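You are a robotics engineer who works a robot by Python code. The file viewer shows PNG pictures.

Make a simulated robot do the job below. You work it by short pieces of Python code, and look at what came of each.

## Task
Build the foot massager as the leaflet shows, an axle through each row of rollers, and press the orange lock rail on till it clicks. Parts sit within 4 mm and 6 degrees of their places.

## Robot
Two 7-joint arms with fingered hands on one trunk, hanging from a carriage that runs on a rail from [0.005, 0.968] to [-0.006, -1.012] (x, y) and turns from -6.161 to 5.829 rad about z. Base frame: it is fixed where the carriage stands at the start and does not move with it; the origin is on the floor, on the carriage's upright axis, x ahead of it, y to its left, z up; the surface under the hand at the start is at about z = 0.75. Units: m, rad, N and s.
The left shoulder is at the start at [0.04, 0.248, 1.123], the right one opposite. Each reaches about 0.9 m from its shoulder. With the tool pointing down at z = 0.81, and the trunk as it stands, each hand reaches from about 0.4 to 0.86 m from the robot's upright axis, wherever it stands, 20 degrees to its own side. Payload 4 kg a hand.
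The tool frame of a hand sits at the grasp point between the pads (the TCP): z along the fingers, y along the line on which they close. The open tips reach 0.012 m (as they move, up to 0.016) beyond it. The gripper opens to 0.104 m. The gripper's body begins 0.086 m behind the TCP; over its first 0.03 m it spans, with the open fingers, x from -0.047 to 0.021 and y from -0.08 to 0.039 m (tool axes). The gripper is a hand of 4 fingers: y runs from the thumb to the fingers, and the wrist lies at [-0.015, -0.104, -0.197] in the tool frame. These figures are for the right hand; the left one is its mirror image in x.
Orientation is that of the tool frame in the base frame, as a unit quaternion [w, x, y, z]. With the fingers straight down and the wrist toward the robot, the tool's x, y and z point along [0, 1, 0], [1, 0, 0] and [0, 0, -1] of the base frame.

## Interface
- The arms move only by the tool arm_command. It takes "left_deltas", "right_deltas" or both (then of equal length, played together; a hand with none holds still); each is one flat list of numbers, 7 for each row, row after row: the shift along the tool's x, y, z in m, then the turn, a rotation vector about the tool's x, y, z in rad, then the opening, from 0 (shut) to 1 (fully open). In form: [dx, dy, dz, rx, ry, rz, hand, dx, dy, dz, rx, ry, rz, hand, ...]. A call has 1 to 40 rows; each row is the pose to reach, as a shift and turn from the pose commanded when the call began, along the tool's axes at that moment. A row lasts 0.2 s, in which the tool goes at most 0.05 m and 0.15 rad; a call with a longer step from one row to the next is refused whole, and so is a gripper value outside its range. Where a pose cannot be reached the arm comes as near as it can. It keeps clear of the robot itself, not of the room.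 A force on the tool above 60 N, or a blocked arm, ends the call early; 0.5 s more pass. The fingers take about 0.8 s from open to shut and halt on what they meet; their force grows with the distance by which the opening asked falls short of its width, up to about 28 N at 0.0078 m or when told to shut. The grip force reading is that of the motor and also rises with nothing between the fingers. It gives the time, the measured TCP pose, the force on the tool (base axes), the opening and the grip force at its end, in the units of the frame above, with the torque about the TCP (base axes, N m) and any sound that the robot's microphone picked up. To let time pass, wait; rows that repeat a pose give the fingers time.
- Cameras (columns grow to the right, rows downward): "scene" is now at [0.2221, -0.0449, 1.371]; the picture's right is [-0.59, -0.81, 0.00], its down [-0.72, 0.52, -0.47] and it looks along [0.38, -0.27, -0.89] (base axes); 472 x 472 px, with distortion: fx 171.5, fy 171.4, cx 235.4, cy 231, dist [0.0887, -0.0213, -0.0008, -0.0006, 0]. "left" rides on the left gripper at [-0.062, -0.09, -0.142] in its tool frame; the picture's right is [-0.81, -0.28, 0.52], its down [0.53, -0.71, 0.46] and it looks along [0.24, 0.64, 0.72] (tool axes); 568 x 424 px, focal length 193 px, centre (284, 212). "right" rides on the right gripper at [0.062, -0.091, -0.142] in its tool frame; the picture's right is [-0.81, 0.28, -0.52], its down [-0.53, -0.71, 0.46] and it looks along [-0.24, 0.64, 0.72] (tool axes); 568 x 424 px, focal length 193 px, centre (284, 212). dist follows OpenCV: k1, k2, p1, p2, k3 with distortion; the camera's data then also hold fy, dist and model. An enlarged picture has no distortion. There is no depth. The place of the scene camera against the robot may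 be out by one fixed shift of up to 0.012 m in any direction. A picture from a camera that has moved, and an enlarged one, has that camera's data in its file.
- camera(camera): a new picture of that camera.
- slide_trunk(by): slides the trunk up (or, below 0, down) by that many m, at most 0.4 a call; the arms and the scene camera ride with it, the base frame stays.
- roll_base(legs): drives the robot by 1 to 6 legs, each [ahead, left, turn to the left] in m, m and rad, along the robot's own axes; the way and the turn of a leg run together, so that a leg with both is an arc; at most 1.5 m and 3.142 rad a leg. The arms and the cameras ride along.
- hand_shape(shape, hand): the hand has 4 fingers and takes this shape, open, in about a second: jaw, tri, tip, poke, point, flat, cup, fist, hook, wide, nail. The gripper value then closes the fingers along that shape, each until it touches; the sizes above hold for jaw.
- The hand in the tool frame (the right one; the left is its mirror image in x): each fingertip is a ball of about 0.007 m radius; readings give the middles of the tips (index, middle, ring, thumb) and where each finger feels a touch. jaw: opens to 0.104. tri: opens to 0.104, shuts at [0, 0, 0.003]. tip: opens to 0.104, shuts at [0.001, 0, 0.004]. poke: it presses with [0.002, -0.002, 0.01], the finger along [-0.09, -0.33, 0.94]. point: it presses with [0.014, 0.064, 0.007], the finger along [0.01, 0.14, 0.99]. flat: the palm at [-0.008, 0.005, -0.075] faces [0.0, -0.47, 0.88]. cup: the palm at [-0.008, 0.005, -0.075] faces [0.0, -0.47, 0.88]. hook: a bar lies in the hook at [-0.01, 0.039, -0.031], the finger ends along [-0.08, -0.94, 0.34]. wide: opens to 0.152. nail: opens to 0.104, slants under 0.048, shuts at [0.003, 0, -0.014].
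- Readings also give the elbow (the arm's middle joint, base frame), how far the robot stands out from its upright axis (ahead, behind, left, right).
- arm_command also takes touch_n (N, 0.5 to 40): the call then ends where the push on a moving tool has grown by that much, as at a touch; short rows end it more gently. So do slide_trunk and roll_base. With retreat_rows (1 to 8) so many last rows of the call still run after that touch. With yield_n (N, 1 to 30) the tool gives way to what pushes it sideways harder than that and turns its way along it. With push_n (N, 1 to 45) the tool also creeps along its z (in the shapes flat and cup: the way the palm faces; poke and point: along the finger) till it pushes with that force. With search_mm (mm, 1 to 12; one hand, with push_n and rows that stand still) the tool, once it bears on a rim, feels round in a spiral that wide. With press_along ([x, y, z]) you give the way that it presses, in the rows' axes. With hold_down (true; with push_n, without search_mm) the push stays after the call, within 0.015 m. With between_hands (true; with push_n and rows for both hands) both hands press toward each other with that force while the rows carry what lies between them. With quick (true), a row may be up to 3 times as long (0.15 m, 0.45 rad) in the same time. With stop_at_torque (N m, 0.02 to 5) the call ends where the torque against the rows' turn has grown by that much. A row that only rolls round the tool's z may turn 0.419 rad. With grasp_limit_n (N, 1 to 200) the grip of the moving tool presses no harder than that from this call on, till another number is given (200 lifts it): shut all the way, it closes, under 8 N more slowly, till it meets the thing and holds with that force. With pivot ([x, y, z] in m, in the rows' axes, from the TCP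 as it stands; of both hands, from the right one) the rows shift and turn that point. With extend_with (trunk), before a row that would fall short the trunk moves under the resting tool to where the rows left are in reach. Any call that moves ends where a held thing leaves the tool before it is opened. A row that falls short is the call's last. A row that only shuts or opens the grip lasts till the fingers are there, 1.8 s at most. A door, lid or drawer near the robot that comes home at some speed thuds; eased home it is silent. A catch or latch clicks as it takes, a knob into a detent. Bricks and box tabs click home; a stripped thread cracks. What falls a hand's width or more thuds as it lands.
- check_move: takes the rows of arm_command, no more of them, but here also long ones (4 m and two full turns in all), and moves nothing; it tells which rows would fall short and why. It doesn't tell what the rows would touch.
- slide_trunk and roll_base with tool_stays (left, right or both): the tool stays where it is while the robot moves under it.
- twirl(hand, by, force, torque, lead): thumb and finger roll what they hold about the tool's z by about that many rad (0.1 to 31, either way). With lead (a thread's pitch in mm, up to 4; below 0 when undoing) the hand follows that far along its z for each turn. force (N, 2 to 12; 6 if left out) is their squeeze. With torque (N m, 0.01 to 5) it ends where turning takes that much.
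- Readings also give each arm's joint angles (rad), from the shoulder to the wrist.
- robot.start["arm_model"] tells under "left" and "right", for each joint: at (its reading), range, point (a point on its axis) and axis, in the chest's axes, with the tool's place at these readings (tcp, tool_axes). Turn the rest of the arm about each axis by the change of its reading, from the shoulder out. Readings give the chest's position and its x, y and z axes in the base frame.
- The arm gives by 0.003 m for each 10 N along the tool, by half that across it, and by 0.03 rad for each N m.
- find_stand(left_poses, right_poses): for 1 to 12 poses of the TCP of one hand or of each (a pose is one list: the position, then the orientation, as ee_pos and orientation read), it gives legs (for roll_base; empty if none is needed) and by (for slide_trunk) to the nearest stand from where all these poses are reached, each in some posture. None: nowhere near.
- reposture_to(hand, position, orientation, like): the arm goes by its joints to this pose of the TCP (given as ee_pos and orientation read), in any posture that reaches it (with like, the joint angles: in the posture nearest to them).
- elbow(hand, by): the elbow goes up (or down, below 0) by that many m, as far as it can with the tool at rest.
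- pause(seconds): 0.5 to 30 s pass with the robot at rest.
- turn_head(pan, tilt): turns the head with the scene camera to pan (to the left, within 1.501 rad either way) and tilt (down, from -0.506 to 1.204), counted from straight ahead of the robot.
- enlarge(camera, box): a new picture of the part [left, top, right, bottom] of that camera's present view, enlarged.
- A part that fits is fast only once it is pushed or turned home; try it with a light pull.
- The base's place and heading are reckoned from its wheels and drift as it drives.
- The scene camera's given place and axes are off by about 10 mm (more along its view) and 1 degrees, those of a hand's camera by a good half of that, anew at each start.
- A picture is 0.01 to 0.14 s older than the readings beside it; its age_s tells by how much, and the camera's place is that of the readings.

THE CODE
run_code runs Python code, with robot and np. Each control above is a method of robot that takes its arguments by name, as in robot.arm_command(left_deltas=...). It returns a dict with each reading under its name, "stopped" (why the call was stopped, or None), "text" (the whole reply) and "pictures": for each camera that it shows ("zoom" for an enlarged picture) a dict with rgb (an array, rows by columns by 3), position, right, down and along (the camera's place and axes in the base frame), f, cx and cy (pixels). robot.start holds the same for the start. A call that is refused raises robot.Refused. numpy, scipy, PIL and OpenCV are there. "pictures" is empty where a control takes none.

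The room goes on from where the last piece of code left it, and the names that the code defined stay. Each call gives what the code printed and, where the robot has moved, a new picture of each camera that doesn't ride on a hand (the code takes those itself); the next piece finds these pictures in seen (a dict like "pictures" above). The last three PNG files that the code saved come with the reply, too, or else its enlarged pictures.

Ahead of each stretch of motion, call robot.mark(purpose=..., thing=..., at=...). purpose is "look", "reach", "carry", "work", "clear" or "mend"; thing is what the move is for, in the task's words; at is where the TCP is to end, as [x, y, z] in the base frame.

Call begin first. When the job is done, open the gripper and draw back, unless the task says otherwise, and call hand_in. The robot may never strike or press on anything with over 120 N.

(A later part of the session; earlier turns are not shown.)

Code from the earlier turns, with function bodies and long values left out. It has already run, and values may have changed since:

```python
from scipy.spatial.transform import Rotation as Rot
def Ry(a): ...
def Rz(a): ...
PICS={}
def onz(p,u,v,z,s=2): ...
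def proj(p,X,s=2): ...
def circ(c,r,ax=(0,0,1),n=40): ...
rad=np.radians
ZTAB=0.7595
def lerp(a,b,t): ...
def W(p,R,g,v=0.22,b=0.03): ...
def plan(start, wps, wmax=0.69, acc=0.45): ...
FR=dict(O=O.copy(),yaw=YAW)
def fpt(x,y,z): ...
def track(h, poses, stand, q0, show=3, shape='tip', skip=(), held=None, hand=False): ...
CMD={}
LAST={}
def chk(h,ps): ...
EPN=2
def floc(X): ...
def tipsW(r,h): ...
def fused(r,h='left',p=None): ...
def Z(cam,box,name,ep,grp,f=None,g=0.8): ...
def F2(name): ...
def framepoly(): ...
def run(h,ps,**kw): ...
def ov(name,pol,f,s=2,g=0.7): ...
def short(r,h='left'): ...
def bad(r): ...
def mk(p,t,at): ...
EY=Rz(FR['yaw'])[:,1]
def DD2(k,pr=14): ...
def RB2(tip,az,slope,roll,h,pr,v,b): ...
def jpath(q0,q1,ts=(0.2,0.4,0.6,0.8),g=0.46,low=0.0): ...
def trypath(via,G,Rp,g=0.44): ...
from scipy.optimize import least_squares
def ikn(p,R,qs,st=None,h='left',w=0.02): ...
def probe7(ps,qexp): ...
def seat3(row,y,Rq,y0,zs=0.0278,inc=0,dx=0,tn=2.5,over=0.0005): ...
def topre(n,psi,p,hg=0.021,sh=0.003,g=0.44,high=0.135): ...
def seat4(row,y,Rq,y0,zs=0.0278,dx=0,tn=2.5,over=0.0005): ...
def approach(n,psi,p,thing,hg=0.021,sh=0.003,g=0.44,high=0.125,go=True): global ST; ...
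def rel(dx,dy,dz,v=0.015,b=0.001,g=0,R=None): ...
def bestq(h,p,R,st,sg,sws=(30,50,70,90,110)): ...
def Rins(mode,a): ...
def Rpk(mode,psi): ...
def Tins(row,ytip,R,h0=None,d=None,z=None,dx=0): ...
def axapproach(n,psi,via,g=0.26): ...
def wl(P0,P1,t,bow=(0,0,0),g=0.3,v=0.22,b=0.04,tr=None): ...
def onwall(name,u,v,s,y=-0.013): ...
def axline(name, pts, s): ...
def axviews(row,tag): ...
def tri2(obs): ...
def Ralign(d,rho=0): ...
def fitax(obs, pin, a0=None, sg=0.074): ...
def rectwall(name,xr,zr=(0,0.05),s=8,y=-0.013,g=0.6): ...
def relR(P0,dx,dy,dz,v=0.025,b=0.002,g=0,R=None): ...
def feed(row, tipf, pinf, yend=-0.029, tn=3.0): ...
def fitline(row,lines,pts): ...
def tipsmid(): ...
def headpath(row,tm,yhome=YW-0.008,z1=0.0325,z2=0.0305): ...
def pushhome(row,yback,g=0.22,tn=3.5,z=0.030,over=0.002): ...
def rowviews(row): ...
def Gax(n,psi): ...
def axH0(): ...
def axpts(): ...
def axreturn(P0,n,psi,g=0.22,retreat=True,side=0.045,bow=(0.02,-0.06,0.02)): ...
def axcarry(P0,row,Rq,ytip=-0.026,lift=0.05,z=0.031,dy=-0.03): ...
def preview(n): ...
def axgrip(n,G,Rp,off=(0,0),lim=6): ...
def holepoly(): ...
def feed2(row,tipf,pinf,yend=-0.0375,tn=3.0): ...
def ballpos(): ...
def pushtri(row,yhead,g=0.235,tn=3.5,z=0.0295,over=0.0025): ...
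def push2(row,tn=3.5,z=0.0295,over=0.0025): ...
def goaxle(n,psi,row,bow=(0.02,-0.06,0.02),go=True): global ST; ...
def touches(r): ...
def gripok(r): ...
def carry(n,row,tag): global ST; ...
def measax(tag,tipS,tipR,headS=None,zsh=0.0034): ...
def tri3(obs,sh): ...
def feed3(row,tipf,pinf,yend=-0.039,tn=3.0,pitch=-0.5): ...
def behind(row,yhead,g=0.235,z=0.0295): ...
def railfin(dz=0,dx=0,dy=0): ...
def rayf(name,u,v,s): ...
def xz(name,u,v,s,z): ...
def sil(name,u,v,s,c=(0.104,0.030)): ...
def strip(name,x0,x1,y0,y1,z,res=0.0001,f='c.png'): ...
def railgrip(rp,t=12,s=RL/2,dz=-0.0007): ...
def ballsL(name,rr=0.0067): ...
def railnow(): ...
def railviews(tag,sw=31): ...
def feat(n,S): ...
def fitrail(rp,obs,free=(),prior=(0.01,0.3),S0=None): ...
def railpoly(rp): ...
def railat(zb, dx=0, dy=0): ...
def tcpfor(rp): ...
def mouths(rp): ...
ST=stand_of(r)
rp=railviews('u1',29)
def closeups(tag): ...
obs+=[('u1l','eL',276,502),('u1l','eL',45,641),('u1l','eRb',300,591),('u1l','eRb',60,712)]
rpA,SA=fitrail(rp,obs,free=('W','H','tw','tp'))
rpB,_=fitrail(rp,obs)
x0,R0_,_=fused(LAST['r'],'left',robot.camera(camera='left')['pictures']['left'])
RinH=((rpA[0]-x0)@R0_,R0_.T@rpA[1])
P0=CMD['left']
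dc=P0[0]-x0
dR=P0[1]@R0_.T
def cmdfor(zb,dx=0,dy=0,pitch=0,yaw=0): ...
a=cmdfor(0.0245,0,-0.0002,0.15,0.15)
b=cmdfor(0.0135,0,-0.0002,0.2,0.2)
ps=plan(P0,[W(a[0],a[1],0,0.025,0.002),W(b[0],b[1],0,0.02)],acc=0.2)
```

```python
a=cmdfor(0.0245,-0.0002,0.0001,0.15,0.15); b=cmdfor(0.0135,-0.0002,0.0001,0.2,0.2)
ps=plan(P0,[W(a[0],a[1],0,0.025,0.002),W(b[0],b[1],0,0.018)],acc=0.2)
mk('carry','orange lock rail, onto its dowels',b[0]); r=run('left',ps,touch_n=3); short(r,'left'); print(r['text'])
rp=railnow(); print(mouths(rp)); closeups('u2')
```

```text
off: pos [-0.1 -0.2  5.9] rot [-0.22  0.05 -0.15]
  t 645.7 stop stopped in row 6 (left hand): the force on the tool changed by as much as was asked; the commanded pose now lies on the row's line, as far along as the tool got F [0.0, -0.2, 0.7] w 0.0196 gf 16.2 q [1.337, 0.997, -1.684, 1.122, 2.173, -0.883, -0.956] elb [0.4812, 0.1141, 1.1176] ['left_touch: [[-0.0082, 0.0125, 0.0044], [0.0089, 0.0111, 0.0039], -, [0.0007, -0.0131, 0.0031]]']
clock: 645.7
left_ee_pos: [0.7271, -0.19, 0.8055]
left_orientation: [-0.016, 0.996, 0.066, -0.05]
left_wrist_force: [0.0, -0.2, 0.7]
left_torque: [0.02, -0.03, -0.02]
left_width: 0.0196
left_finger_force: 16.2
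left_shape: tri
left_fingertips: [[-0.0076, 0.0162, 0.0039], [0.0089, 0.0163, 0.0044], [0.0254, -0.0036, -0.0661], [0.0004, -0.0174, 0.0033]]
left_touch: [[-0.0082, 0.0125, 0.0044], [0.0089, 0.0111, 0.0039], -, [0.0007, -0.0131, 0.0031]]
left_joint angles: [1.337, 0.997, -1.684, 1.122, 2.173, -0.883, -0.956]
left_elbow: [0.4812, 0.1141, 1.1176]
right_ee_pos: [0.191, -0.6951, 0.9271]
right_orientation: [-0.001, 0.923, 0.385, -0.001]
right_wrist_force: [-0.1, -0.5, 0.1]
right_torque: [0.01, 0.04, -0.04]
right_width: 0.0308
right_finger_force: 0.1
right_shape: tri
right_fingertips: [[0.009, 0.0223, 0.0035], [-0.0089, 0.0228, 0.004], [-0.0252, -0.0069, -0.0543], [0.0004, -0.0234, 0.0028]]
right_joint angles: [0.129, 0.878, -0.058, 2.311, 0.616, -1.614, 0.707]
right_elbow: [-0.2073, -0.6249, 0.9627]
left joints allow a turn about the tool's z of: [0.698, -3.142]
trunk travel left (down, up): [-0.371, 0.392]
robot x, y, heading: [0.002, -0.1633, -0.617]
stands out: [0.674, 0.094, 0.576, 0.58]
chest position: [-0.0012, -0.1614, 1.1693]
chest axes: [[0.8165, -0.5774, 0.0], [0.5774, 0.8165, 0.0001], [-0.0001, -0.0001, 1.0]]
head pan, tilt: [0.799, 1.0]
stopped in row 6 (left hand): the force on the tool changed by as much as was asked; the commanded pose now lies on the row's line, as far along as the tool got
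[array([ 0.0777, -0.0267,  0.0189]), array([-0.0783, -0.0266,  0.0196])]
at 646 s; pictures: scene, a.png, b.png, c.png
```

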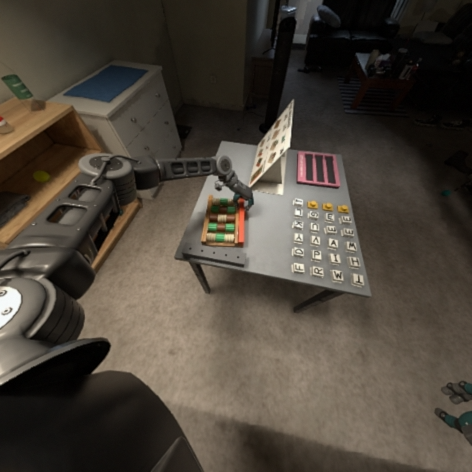

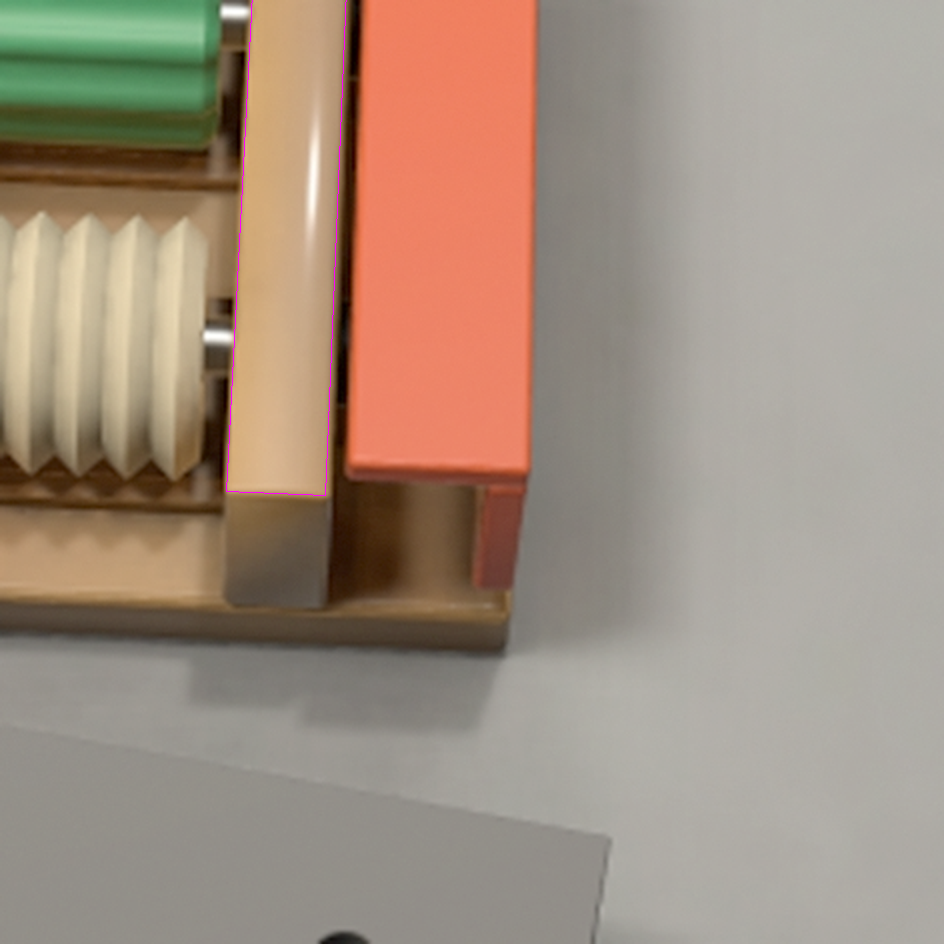

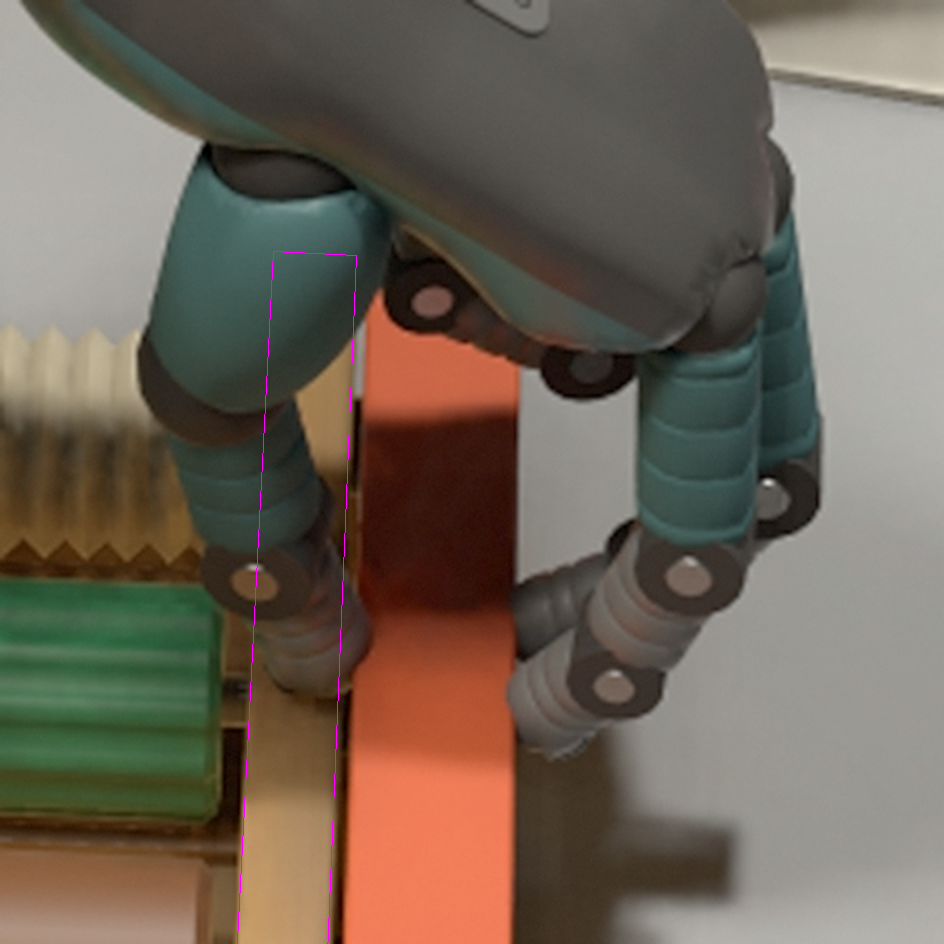

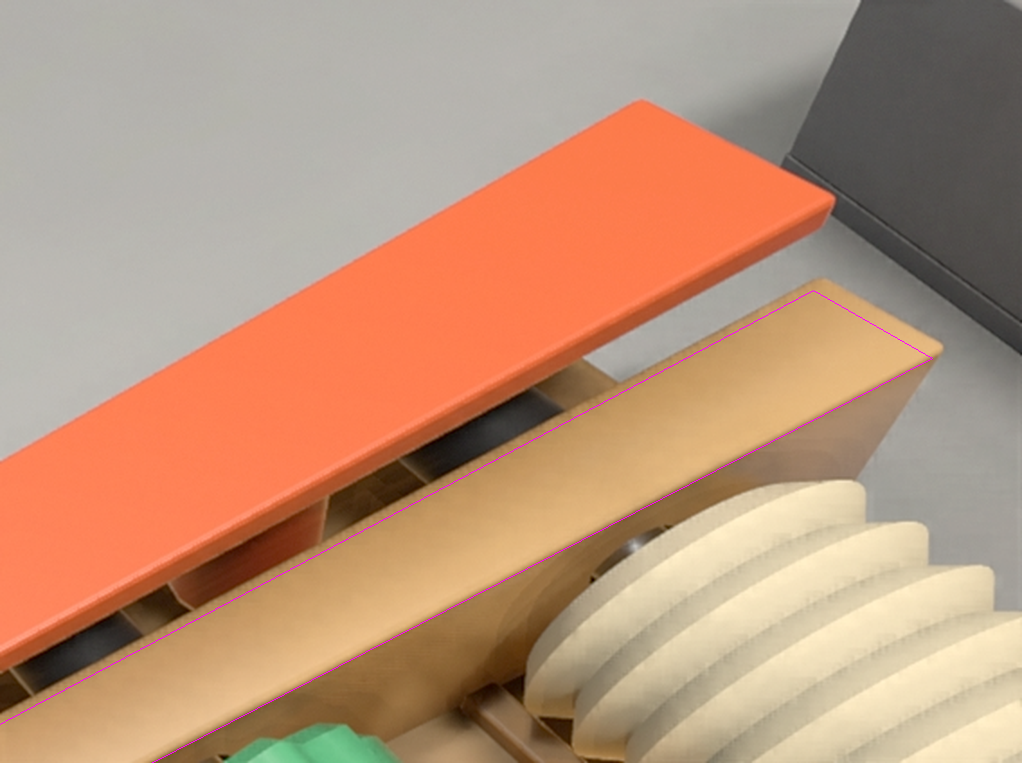

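```python
print([np.round([floc(p) for p in pl[[0,-1]]],4).tolist() for pl in framepoly()][:6])
def camfix(name,obs):
    P=PICS[name]; p0=dict(P['p']); s=2 if P['cam']=='scene' else 1.8
    def setp(w):
        Q=Rot.from_rotvec(w).as_matrix(); p=dict(p0)
        for k in ('right','down','along'): p[k]=Q@np.array(p0[k])
        P['p']=p
    def res(w):
        setp(w); p=F2(name); return np.r_[np.concatenate([(proj(p,X,1)[0]*s-[u,v])/2 for X,u,v in obs]),w/0.004]
    w=least_squares(res,np.zeros(3),x_scale=0.01).x; print('camfix',np.round(np.degrees(w),2),np.round(res(w)[:-3]*2,1)); setp(w)
camfix('u2h',[(fpt(-0.1337,-0.0144,0.041),821,278),(fpt(-0.1337,0.0,0.041),945,350)])
obs=[('u2n','FR',346,463),('u2n','FL',530,471),('u2n','FRb',347,479),('u2n','FLb',512,590),('u2n','Fb',475,588),('u2n','eR',362,2),('u2n','eL',541,2)]
obs+=[('u2f','eR',364,380),('u2f','eR',346,850),('u2f','eL',520,380),('u2f','eL',514,850)]
obs+=[('u2h','FL',643,98),('u2h','FR',837,201),('u2h','FRb',823,228),('u2h','eL',0,462),('u2h','eRb',0,673)]
rpC,_=fitrail(rp,obs,prior=(0.003,0.03)); print(mouths(rpC)); print(np.round(np.degrees(Rot.from_matrix(railat(0)[1].T@rpC[1]).as_rotvec()),2))
print('thumb',floc(tipsW(LAST['r'],'left')[3]))
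ov('u2n',railpoly(rpC),'a.png'); ov('u2h',railpoly(rpC)+framepoly()+[circ(fpt(k*0.078,-0.026,z),0.004,np.array([0,0,1.])) for k in (-1,1) for z in (0.01,0.018)],'c.png',1.8)
Z('left',[250,225,340,300],'u2t',EPN,'u2t'); ov('u2t',[],'b.png',1.8)
```

```text
[[[-0.1334, 0.0, 0.041], [-0.1334, 0.0, 0.041]], [[-0.1334, 0.1218, 0.041], [-0.1334, 0.1218, 0.041]]]
camfix [ 0.07 -0.21  0.16] [-4.2 -1.5  3.6  1.8]
fit [-0.6 -0.5  0.1] [-0.5  0.7  0.3] sd [0.2 0.2 0.9] [0.6 0.4 0.1] {}
 res [ 0.8  0.1 -0.1  0.   0.5 -0.2  0.2 -0.4  0.1 -0.4 -0.7  0.7 -0.3 -0.6
  0.3  0.4  0.5  0.5  0.1  0.   0.2 -0.   0.5 -0. ]
[array([ 0.0786, -0.0257,  0.0198]), array([-0.0774, -0.0264,  0.0187])]
[-0.23  0.4   0.26]
thumb [ 0.0472 -0.0104  0.0513]
at 646 s; pictures: a.png, c.png, b.png
```

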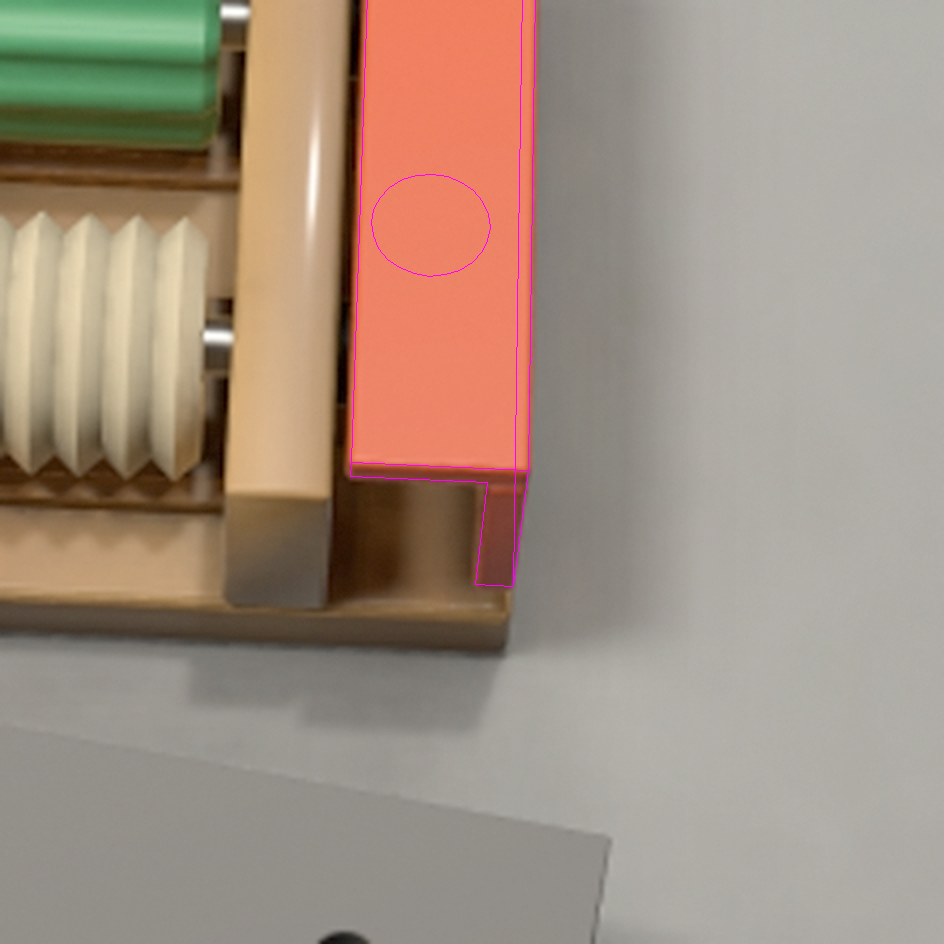

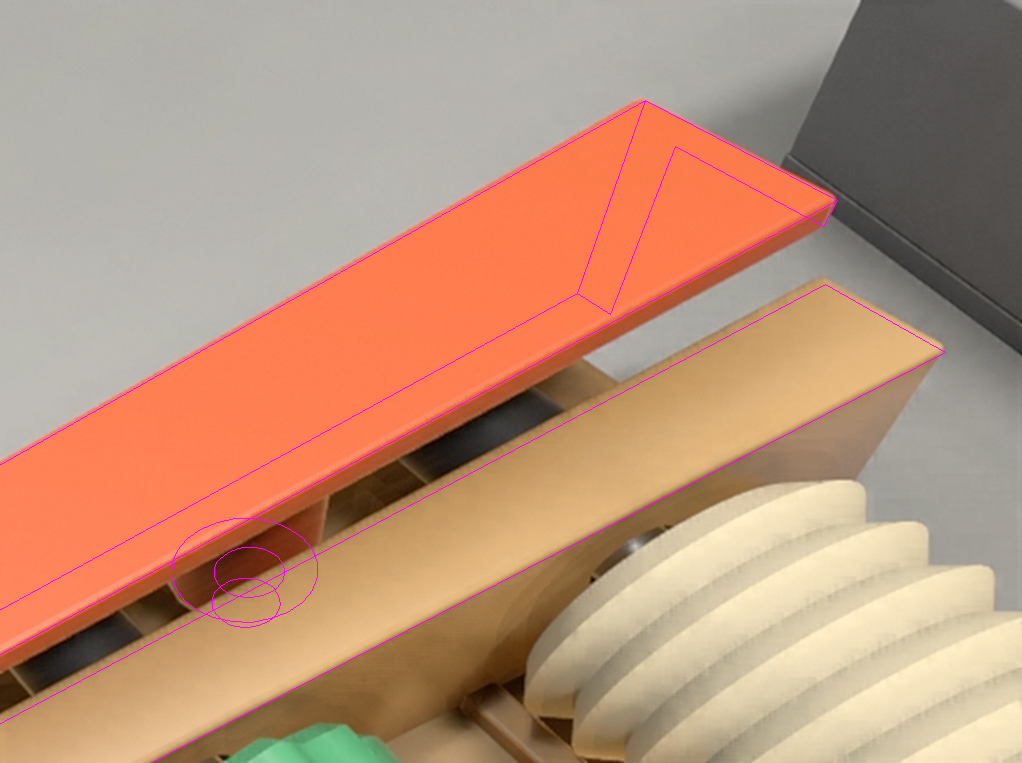

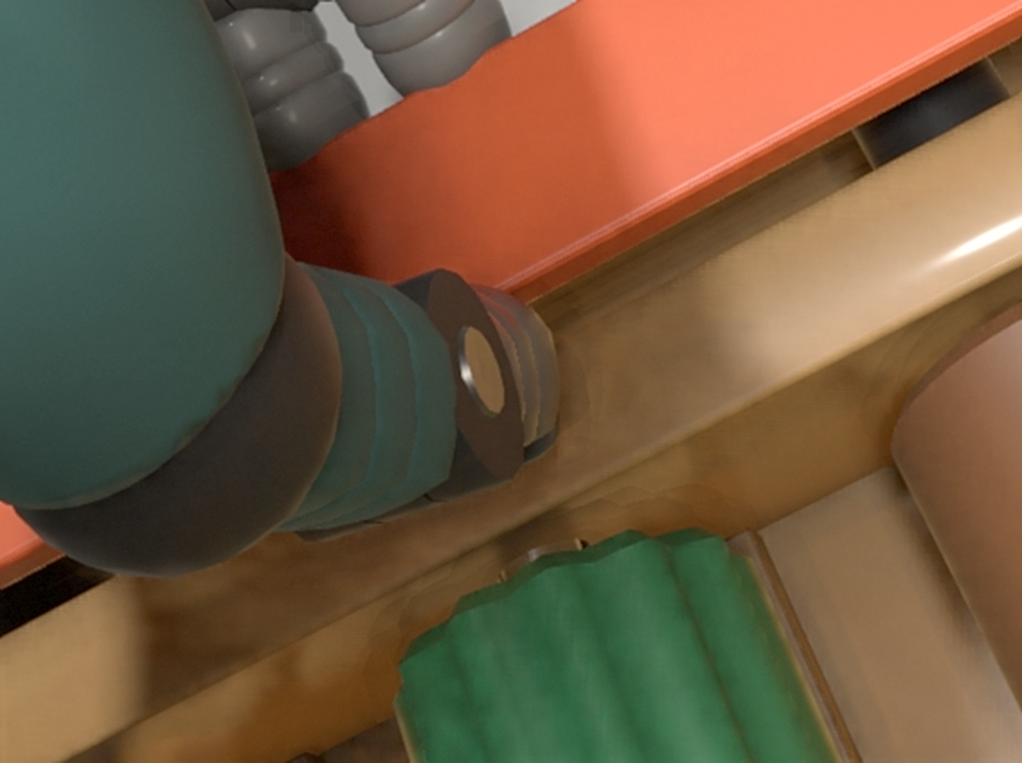

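```python
P0=CMD['left']; z0=fused(LAST['r'],'left')[0]; dn=P0[1].T@np.array([0,0,-1.])
mk('work','orange lock rail, pressed on',P0[0]-[0,0,0.004])
r=robot.arm_command(left_deltas=[0,0,0,0,0,0,0.0]*6,push_n=10,press_along=[float(v) for v in dn]); LAST['r']=r; print(r['text'][:520]); print(r['text'].split('head pan')[1])
print(np.round((fused(r,'left')[0]-z0)*1000,1)); rp=railnow(); print(mouths(rp)); closeups('u3')
```

```text
clock: 647.0
left_ee_pos: [0.7279, -0.1899, 0.804]
left_orientation: [-0.018, 0.996, 0.066, -0.048]
left_wrist_force: [-2.2, 1.6, 8.3]
left_mean force: [-2.34, 1.15, 8.1]
left_torque: [0.2, -0.02, 0.0]
left_width: 0.0196
left_finger_force: 15.7
left_shape: tri
left_fingertips: [[-0.0076, 0.0162, 0.0039], [0.0089, 0.0163, 0.0044], [0.0254, -0.0036, -0.0661], [0.0004, -0.0174, 0.0033]]
left_touch: [[-0.0078, 0.0121, 0.0043], [0.0084, 0.0113, 0.0033], -, [0.0029, -0.0153, 0.0058]]
left_joint angles: [1.337, 0.995, -1.
, tilt: [0.799, 1.0]
[ 0.5  0.1 -1.1]
[array([ 0.0787, -0.0268,  0.0182]), array([-0.0773, -0.0267,  0.0182])]
at 647 s; pictures: scene, a.png, b.png, c.png
```

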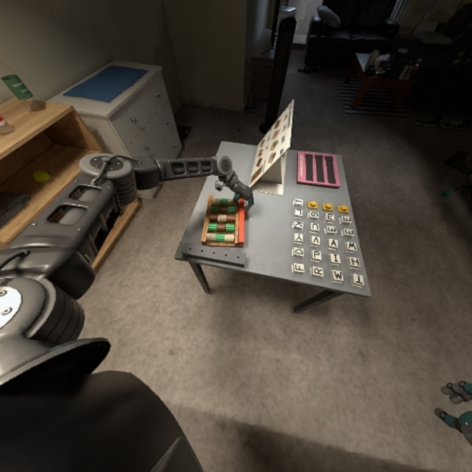

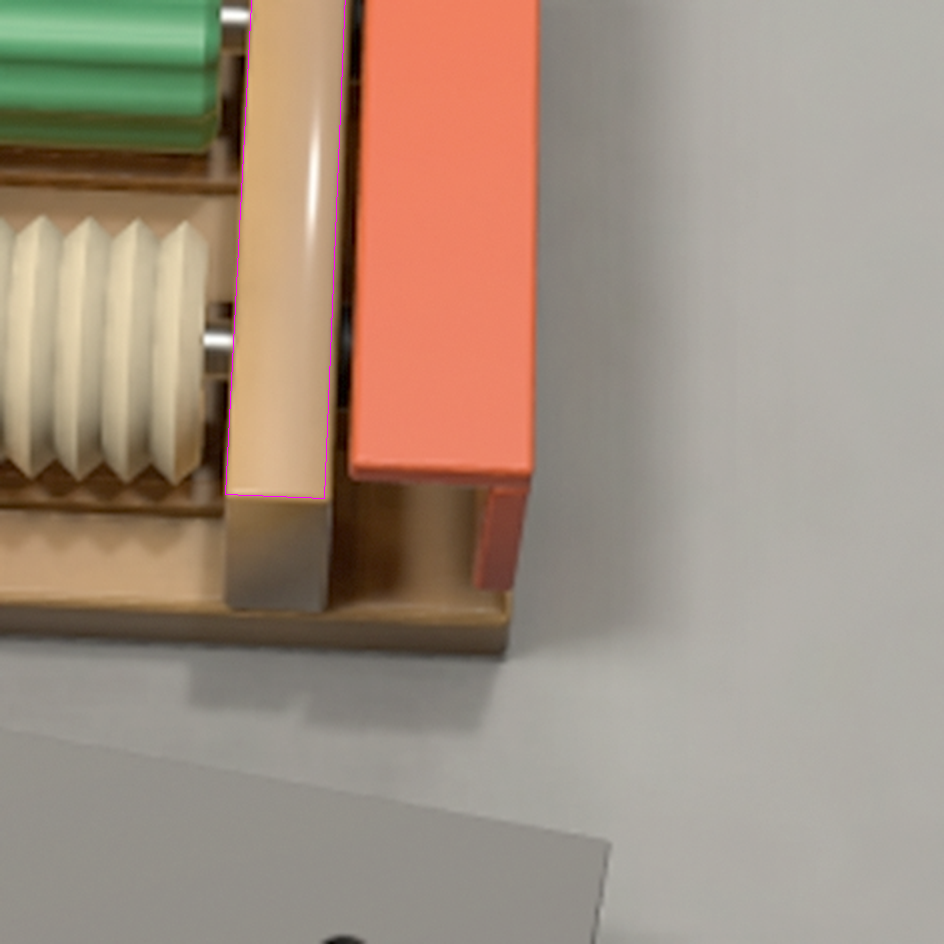

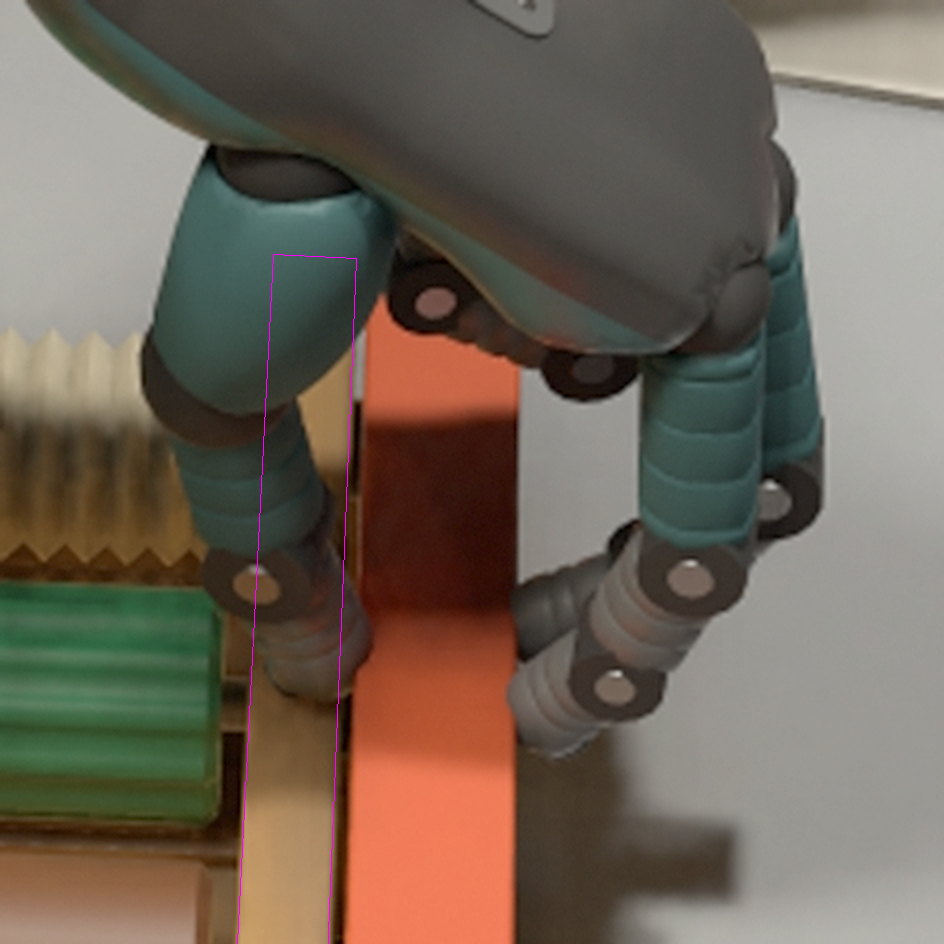

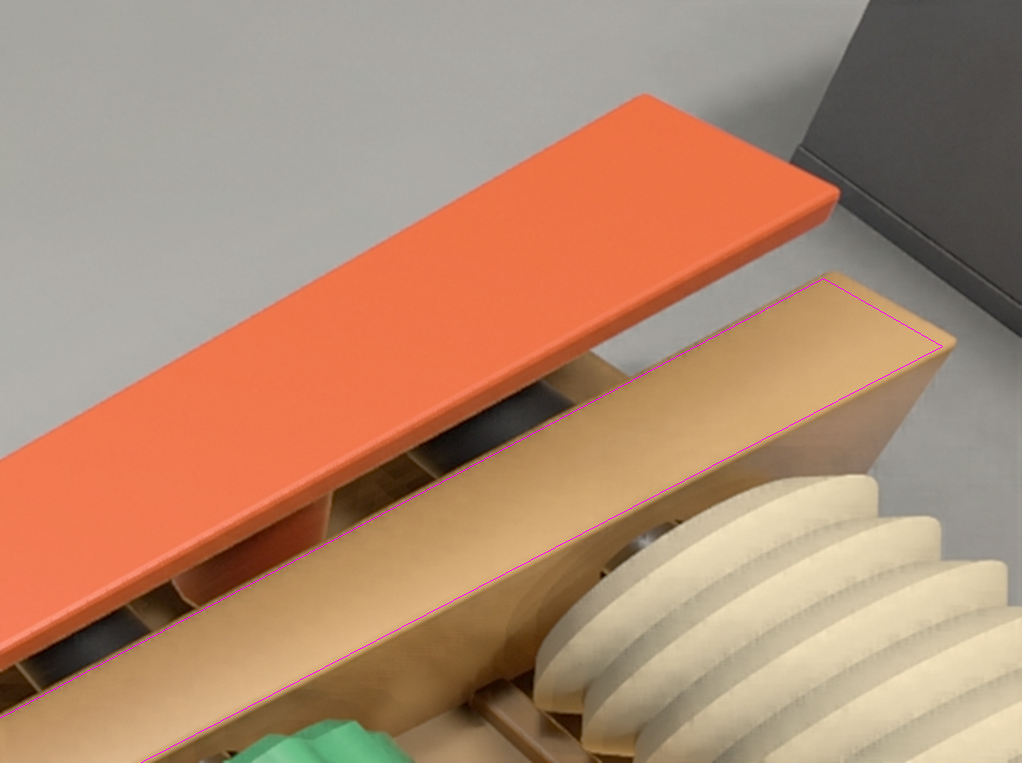

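```python
x,R,_=fused(LAST['r'],'left'); CMD['left']=(x+np.array([0.0004,-0.0002,-0.0025]),P0[1],0.0); P1=CMD['left']
ps=[(P1[0]+[0,0,0.0022],P1[1],0.0),(P1[0]+[0,0,0.0026]+EY*0.0008,P1[1],0.26),(P1[0]+[0,0,0.003]+EY*0.0012,P1[1],0.26)]
mk('work','orange lock rail, pressed on',ps[-1][0]); r=run('left',ps); short(r,'left'); print(r['left_fingertips'],r['left_torque']); print(r['text'].split('head pan')[1])
closeups('u4')
```

```text
off: pos [-1.8 -0.7 -0.2] rot [-0.22  0.06 -0.02]
  t 648.4 stop None F [0.0, -1.5, 1.9] w 0.0255 gf 0.1 q [1.333, 0.998, -1.681, 1.126, 2.168, -0.883, -0.953] elb [0.4833, 0.1142, 1.1171] ['left_touch: [-, -, -, [0.0061, -0.0215, 0.0113]]']
[[-0.0081, 0.0197, 0.0044], [0.0087, 0.0204, 0.0033], [0.0254, -0.0036, -0.0661], [-0.0001, -0.02, 0.0034]] [0.06, -0.02, -0.01]
, tilt: [0.799, 1.0]
at 648 s; pictures: scene, a.png, b.png, c.png
```

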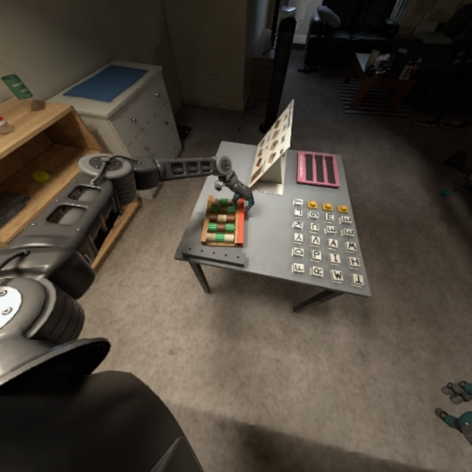

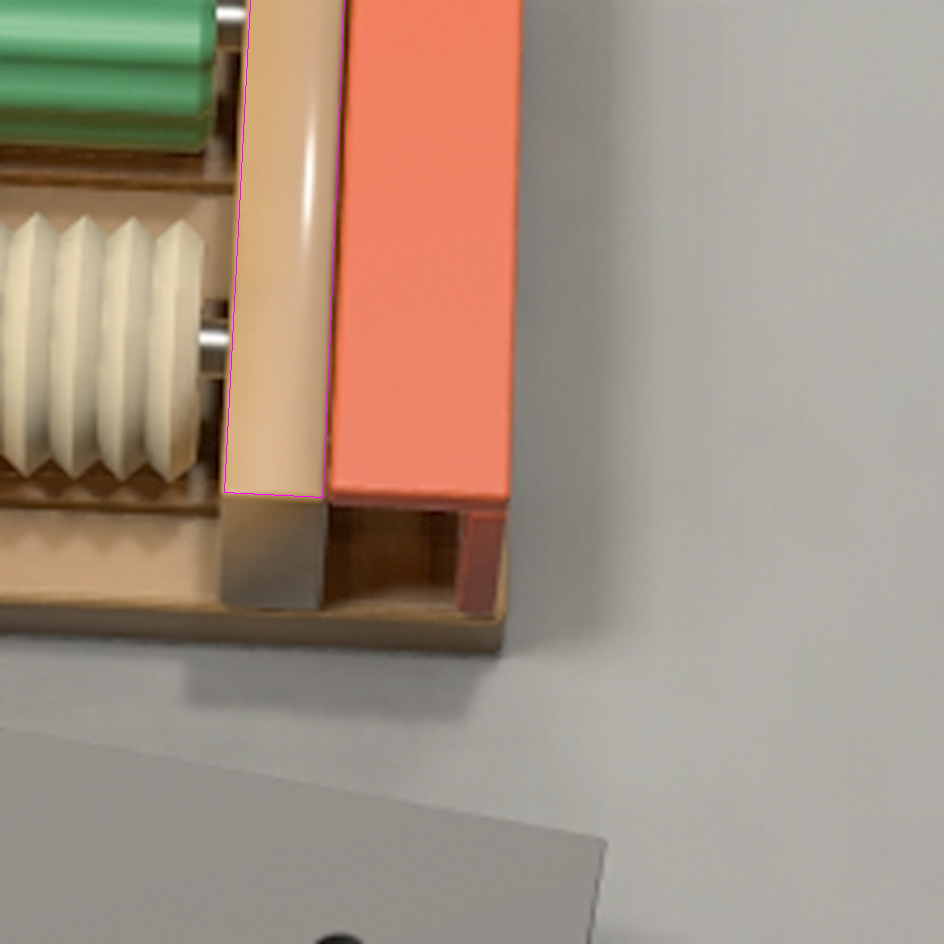

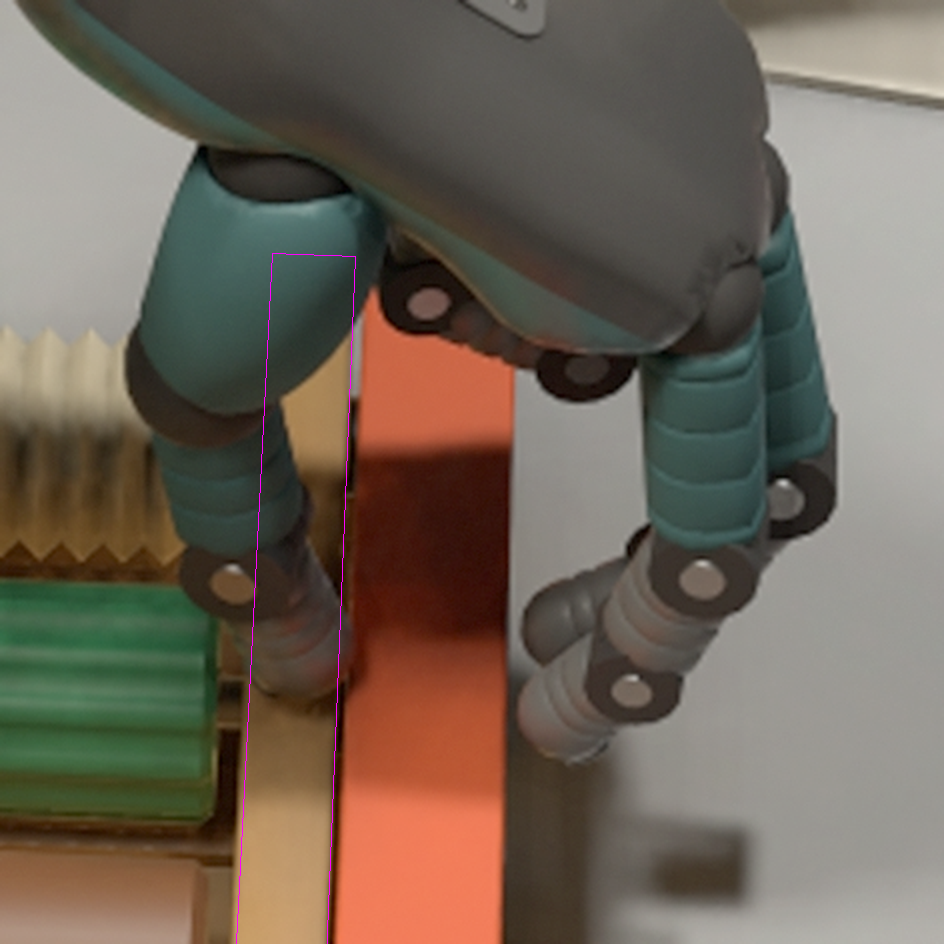

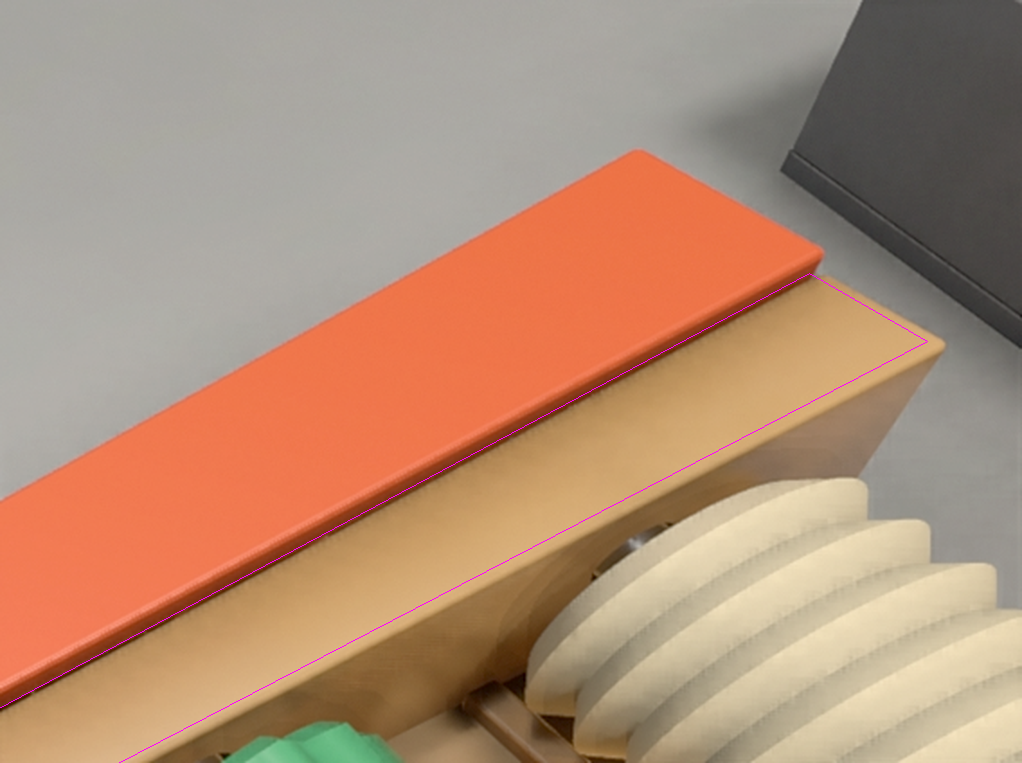

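```python
camfix('u4h',[(fpt(-0.1337,0.0,0.041),947,345),(fpt(-0.1337,-0.0144,0.041),824,274)])
obs=[('u4n','FR',330,491),('u4n','FL',510,499),('u4n','FRb',331,506),('u4n','FLb',493,614),('u4n','Fb',457,612),('u4n','eR',350,2),('u4n','eL',523,2)]
obs+=[('u4f','eR',360,380),('u4f','eR',337,850),('u4f','eL',513,380),('u4f','eL',502,850)]
obs+=[('u4h','FL',640,148),('u4h','FR',826,254),('u4h','eL',0,497)]
rpD,_=fitrail(railat(0.012),obs,prior=(0.003,0.02)); print(mouths(rpD)); print(np.round(np.degrees(Rot.from_matrix(railat(0)[1].T@rpD[1]).as_rotvec()),2))
Rpr=railgrip(railat(0.01),t=16)[1]; FT=np.array([0.0005,0.007,0.0042])
def over(xf,z): return fpt(xf,-0.0262,z)-Rpr@FT
x,R,_=fused(LAST['r'],'left',robot.camera(camera='left')['pictures']['left']); P0=CMD['left']; dc=P0[0]-x; print(dc)
ztop=0.0445
ps=plan(P0,[W(P0[0]+[0,0,0.011],lerp(P0,(P0[0],Rpr,0),0.15)[1],0.26,0.08,0.004),W(over(0.078,ztop+0.0068+0.011)+dc,Rpr,0.0,0.12,0.004),W(over(0.078,ztop+0.0068+0.002)+dc,Rpr,0.0,0.05)],acc=0.35)
print(len(ps),chk('left',ps)[:30]); 
for p,R,g in ps: yo=0.007+0.052*g; print(np.round(floc(p-dc+R@[0,yo,0.004]),4),np.round(floc(p-dc+R@[0,-yo,0.003]),4),round(g,2))
q,s=track('left',ps+[(over(-0.078,0.055),Rpr,0)][:0],ST,LAST['r']['left_joint angles'],hand=True,shape='tri',show=6,skip=['rail']); print(np.round(q,2),s)
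q,s=track('left',[(over(x_,0.055),Rpr,0) for x_ in np.linspace(0.078,-0.078,8)],ST,q,hand=True,shape='tri',show=6,skip=['rail']); print(np.round(q,2),s)
```

```text
camfix [-0.24 -0.1   0.35] [ 4.   1.9 -5.1 -2.4]
fit [-0.7 -1.   0.9] [-0.4  0.8 -0. ] sd [0.2 0.2 1.1] [0.5 0.5 0.1] {}
 res [ 0.7 -0.1  0.1  0.   0.4 -0.2  0.4 -0.4  0.1 -0.4 -0.7  0.1 -0.1 -0.6
  0.3  0.2  0.6  0.6  0.4  0.   0.7]
[array([ 0.0789, -0.0249,  0.014 ]), array([-0.0771, -0.0248,  0.0118])]
[-0.39  0.82 -0.02]
[0.0012 0.     0.0002]
5 every row is in reach
left fin
[ 0.0465 -0.0457  0.0584] [ 0.047  -0.0056  0.0627] 0.25
[ 0.0565 -0.0393  0.0594] [ 0.0569 -0.0081  0.0651] 0.17
[ 0.0671 -0.0327  0.0607] [ 0.0672 -0.0106  0.0665] 0.08
[ 0.0764 -0.0269  0.062 ] [ 0.0764 -0.0128  0.067 ] 0.01
[ 0.0775 -0.0263  0.0535] [ 0.0775 -0.0131  0.0583] 0.0
[ 1.41  0.87 -1.72  0.98  1.91 -1.02 -0.81] n=5 bad [] marg [1.5 1.3 0.8 0.9 0.8 1.  2.1] sw 79..79 | tipT/wallR 12@4 tipT/4R 13@0 tipF/wallR 13@4 tipT/5R 21@4 thumb/4R 24@0 tipF/4R 24@4
[ 1.49  1.12 -1.84  1.72  1.57 -0.88 -0.24] n=8 bad [] marg [1.5 1.3 0.7 0.8 1.  1.  2.2] sw 79..79 | tipT/wallR 13@0 tipF/wallR 14@5 tipT/4R 14@1 tipT/2R 14@6 tipT/3R 16@3 tipT/1R 22@7
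at 648 s; pictures: scene
```

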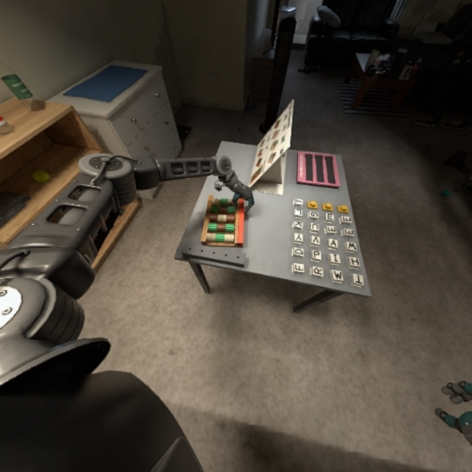

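```python
def over(xf,z): return fpt(xf,-0.0254,z)-Rpr@FT
ztop=0.046
ps=plan(P0,[W(P0[0]+[0,0,0.013],lerp(P0,(P0[0],Rpr,0),0.15)[1],0.26,0.08,0.004),W(over(0.078,ztop+0.0068+0.011)+dc,Rpr,0.0,0.12,0.004),W(over(0.078,ztop+0.0068+0.002)+dc,Rpr,0.0,0.05)],acc=0.35)
mk('reach','orange lock rail, over the far dowel',ps[-1][0]); r=run('left',ps); short(r,'left'); print(floc(tipsW(r,'left')[0]),floc(tipsW(r,'left')[1]),floc(tipsW(r,'left')[3]))
assert not bad(r) and r['left_width']<0.004
def press(N,n=8):
    z0=fused(LAST['r'],'left')[0]; dn=CMD['left'][1].T@np.array([0,0,-1.])
    r=robot.arm_command(left_deltas=[0,0,0,0,0,0,0.0]*n,push_n=N,press_along=[float(v) for v in dn]); LAST['r']=r
    print('\n'.join(l for l in r['text'].split('\n') if not l.startswith(('right','trunk','robot','stands','chest','head','left joints','left_orient','left_joint','left_elbow'))))
    print('moved',np.round((fused(r,'left')[0]-z0)*1000,1),[floc(t) for t in tipsW(r,'left')[[0,1,3]]]); return r
mk('work','orange lock rail, pressed on over the far dowel',over(0.078,0.047)); r=press(25); closeups('u5')
```

```text
off: pos [-1.7  2.4 -2.5] rot [-0.01  0.33  0.16]
  t 649.9 stop None F [-0.7, -0.4, 1.0] w 0.0002 gf 10.6 q [1.433, 0.874, -1.772, 0.995, 1.946, -1.002, -0.815] elb [0.4932, 0.0708, 1.129] []
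[ 0.0707 -0.0205  0.0536] [ 0.0881 -0.0205  0.0533] [ 0.0779 -0.0102  0.0574]
clock: 651.9
left_ee_pos: [0.7576, -0.1805, 0.8047]
left_wrist_force: [-6.3, -0.9, 25.1]
left_mean force: [-5.73, -0.32, 18.74]
left_torque: [0.04, 0.1, 0.04]
left_width: 0.0002
left_finger_force: 15.5
left_shape: tri
left_fingertips: [[-0.0077, -0.0031, 0.0018], [0.0086, 0.0001, 0.0021], [0.0251, -0.0033, -0.0646], [0.0009, -0.0062, 0.0036]]
left_touch: [[-0.0032, -0.0018, 0.007], -, -, -]
heard: snap
moved [ 1.8 -5.5 -5.5] [array([ 0.0707, -0.0195,  0.0523]), array([ 0.087 , -0.0224,  0.0511]), array([ 0.0793, -0.016 ,  0.0514])]
at 652 s; pictures: scene, a.png, b.png, c.png
```

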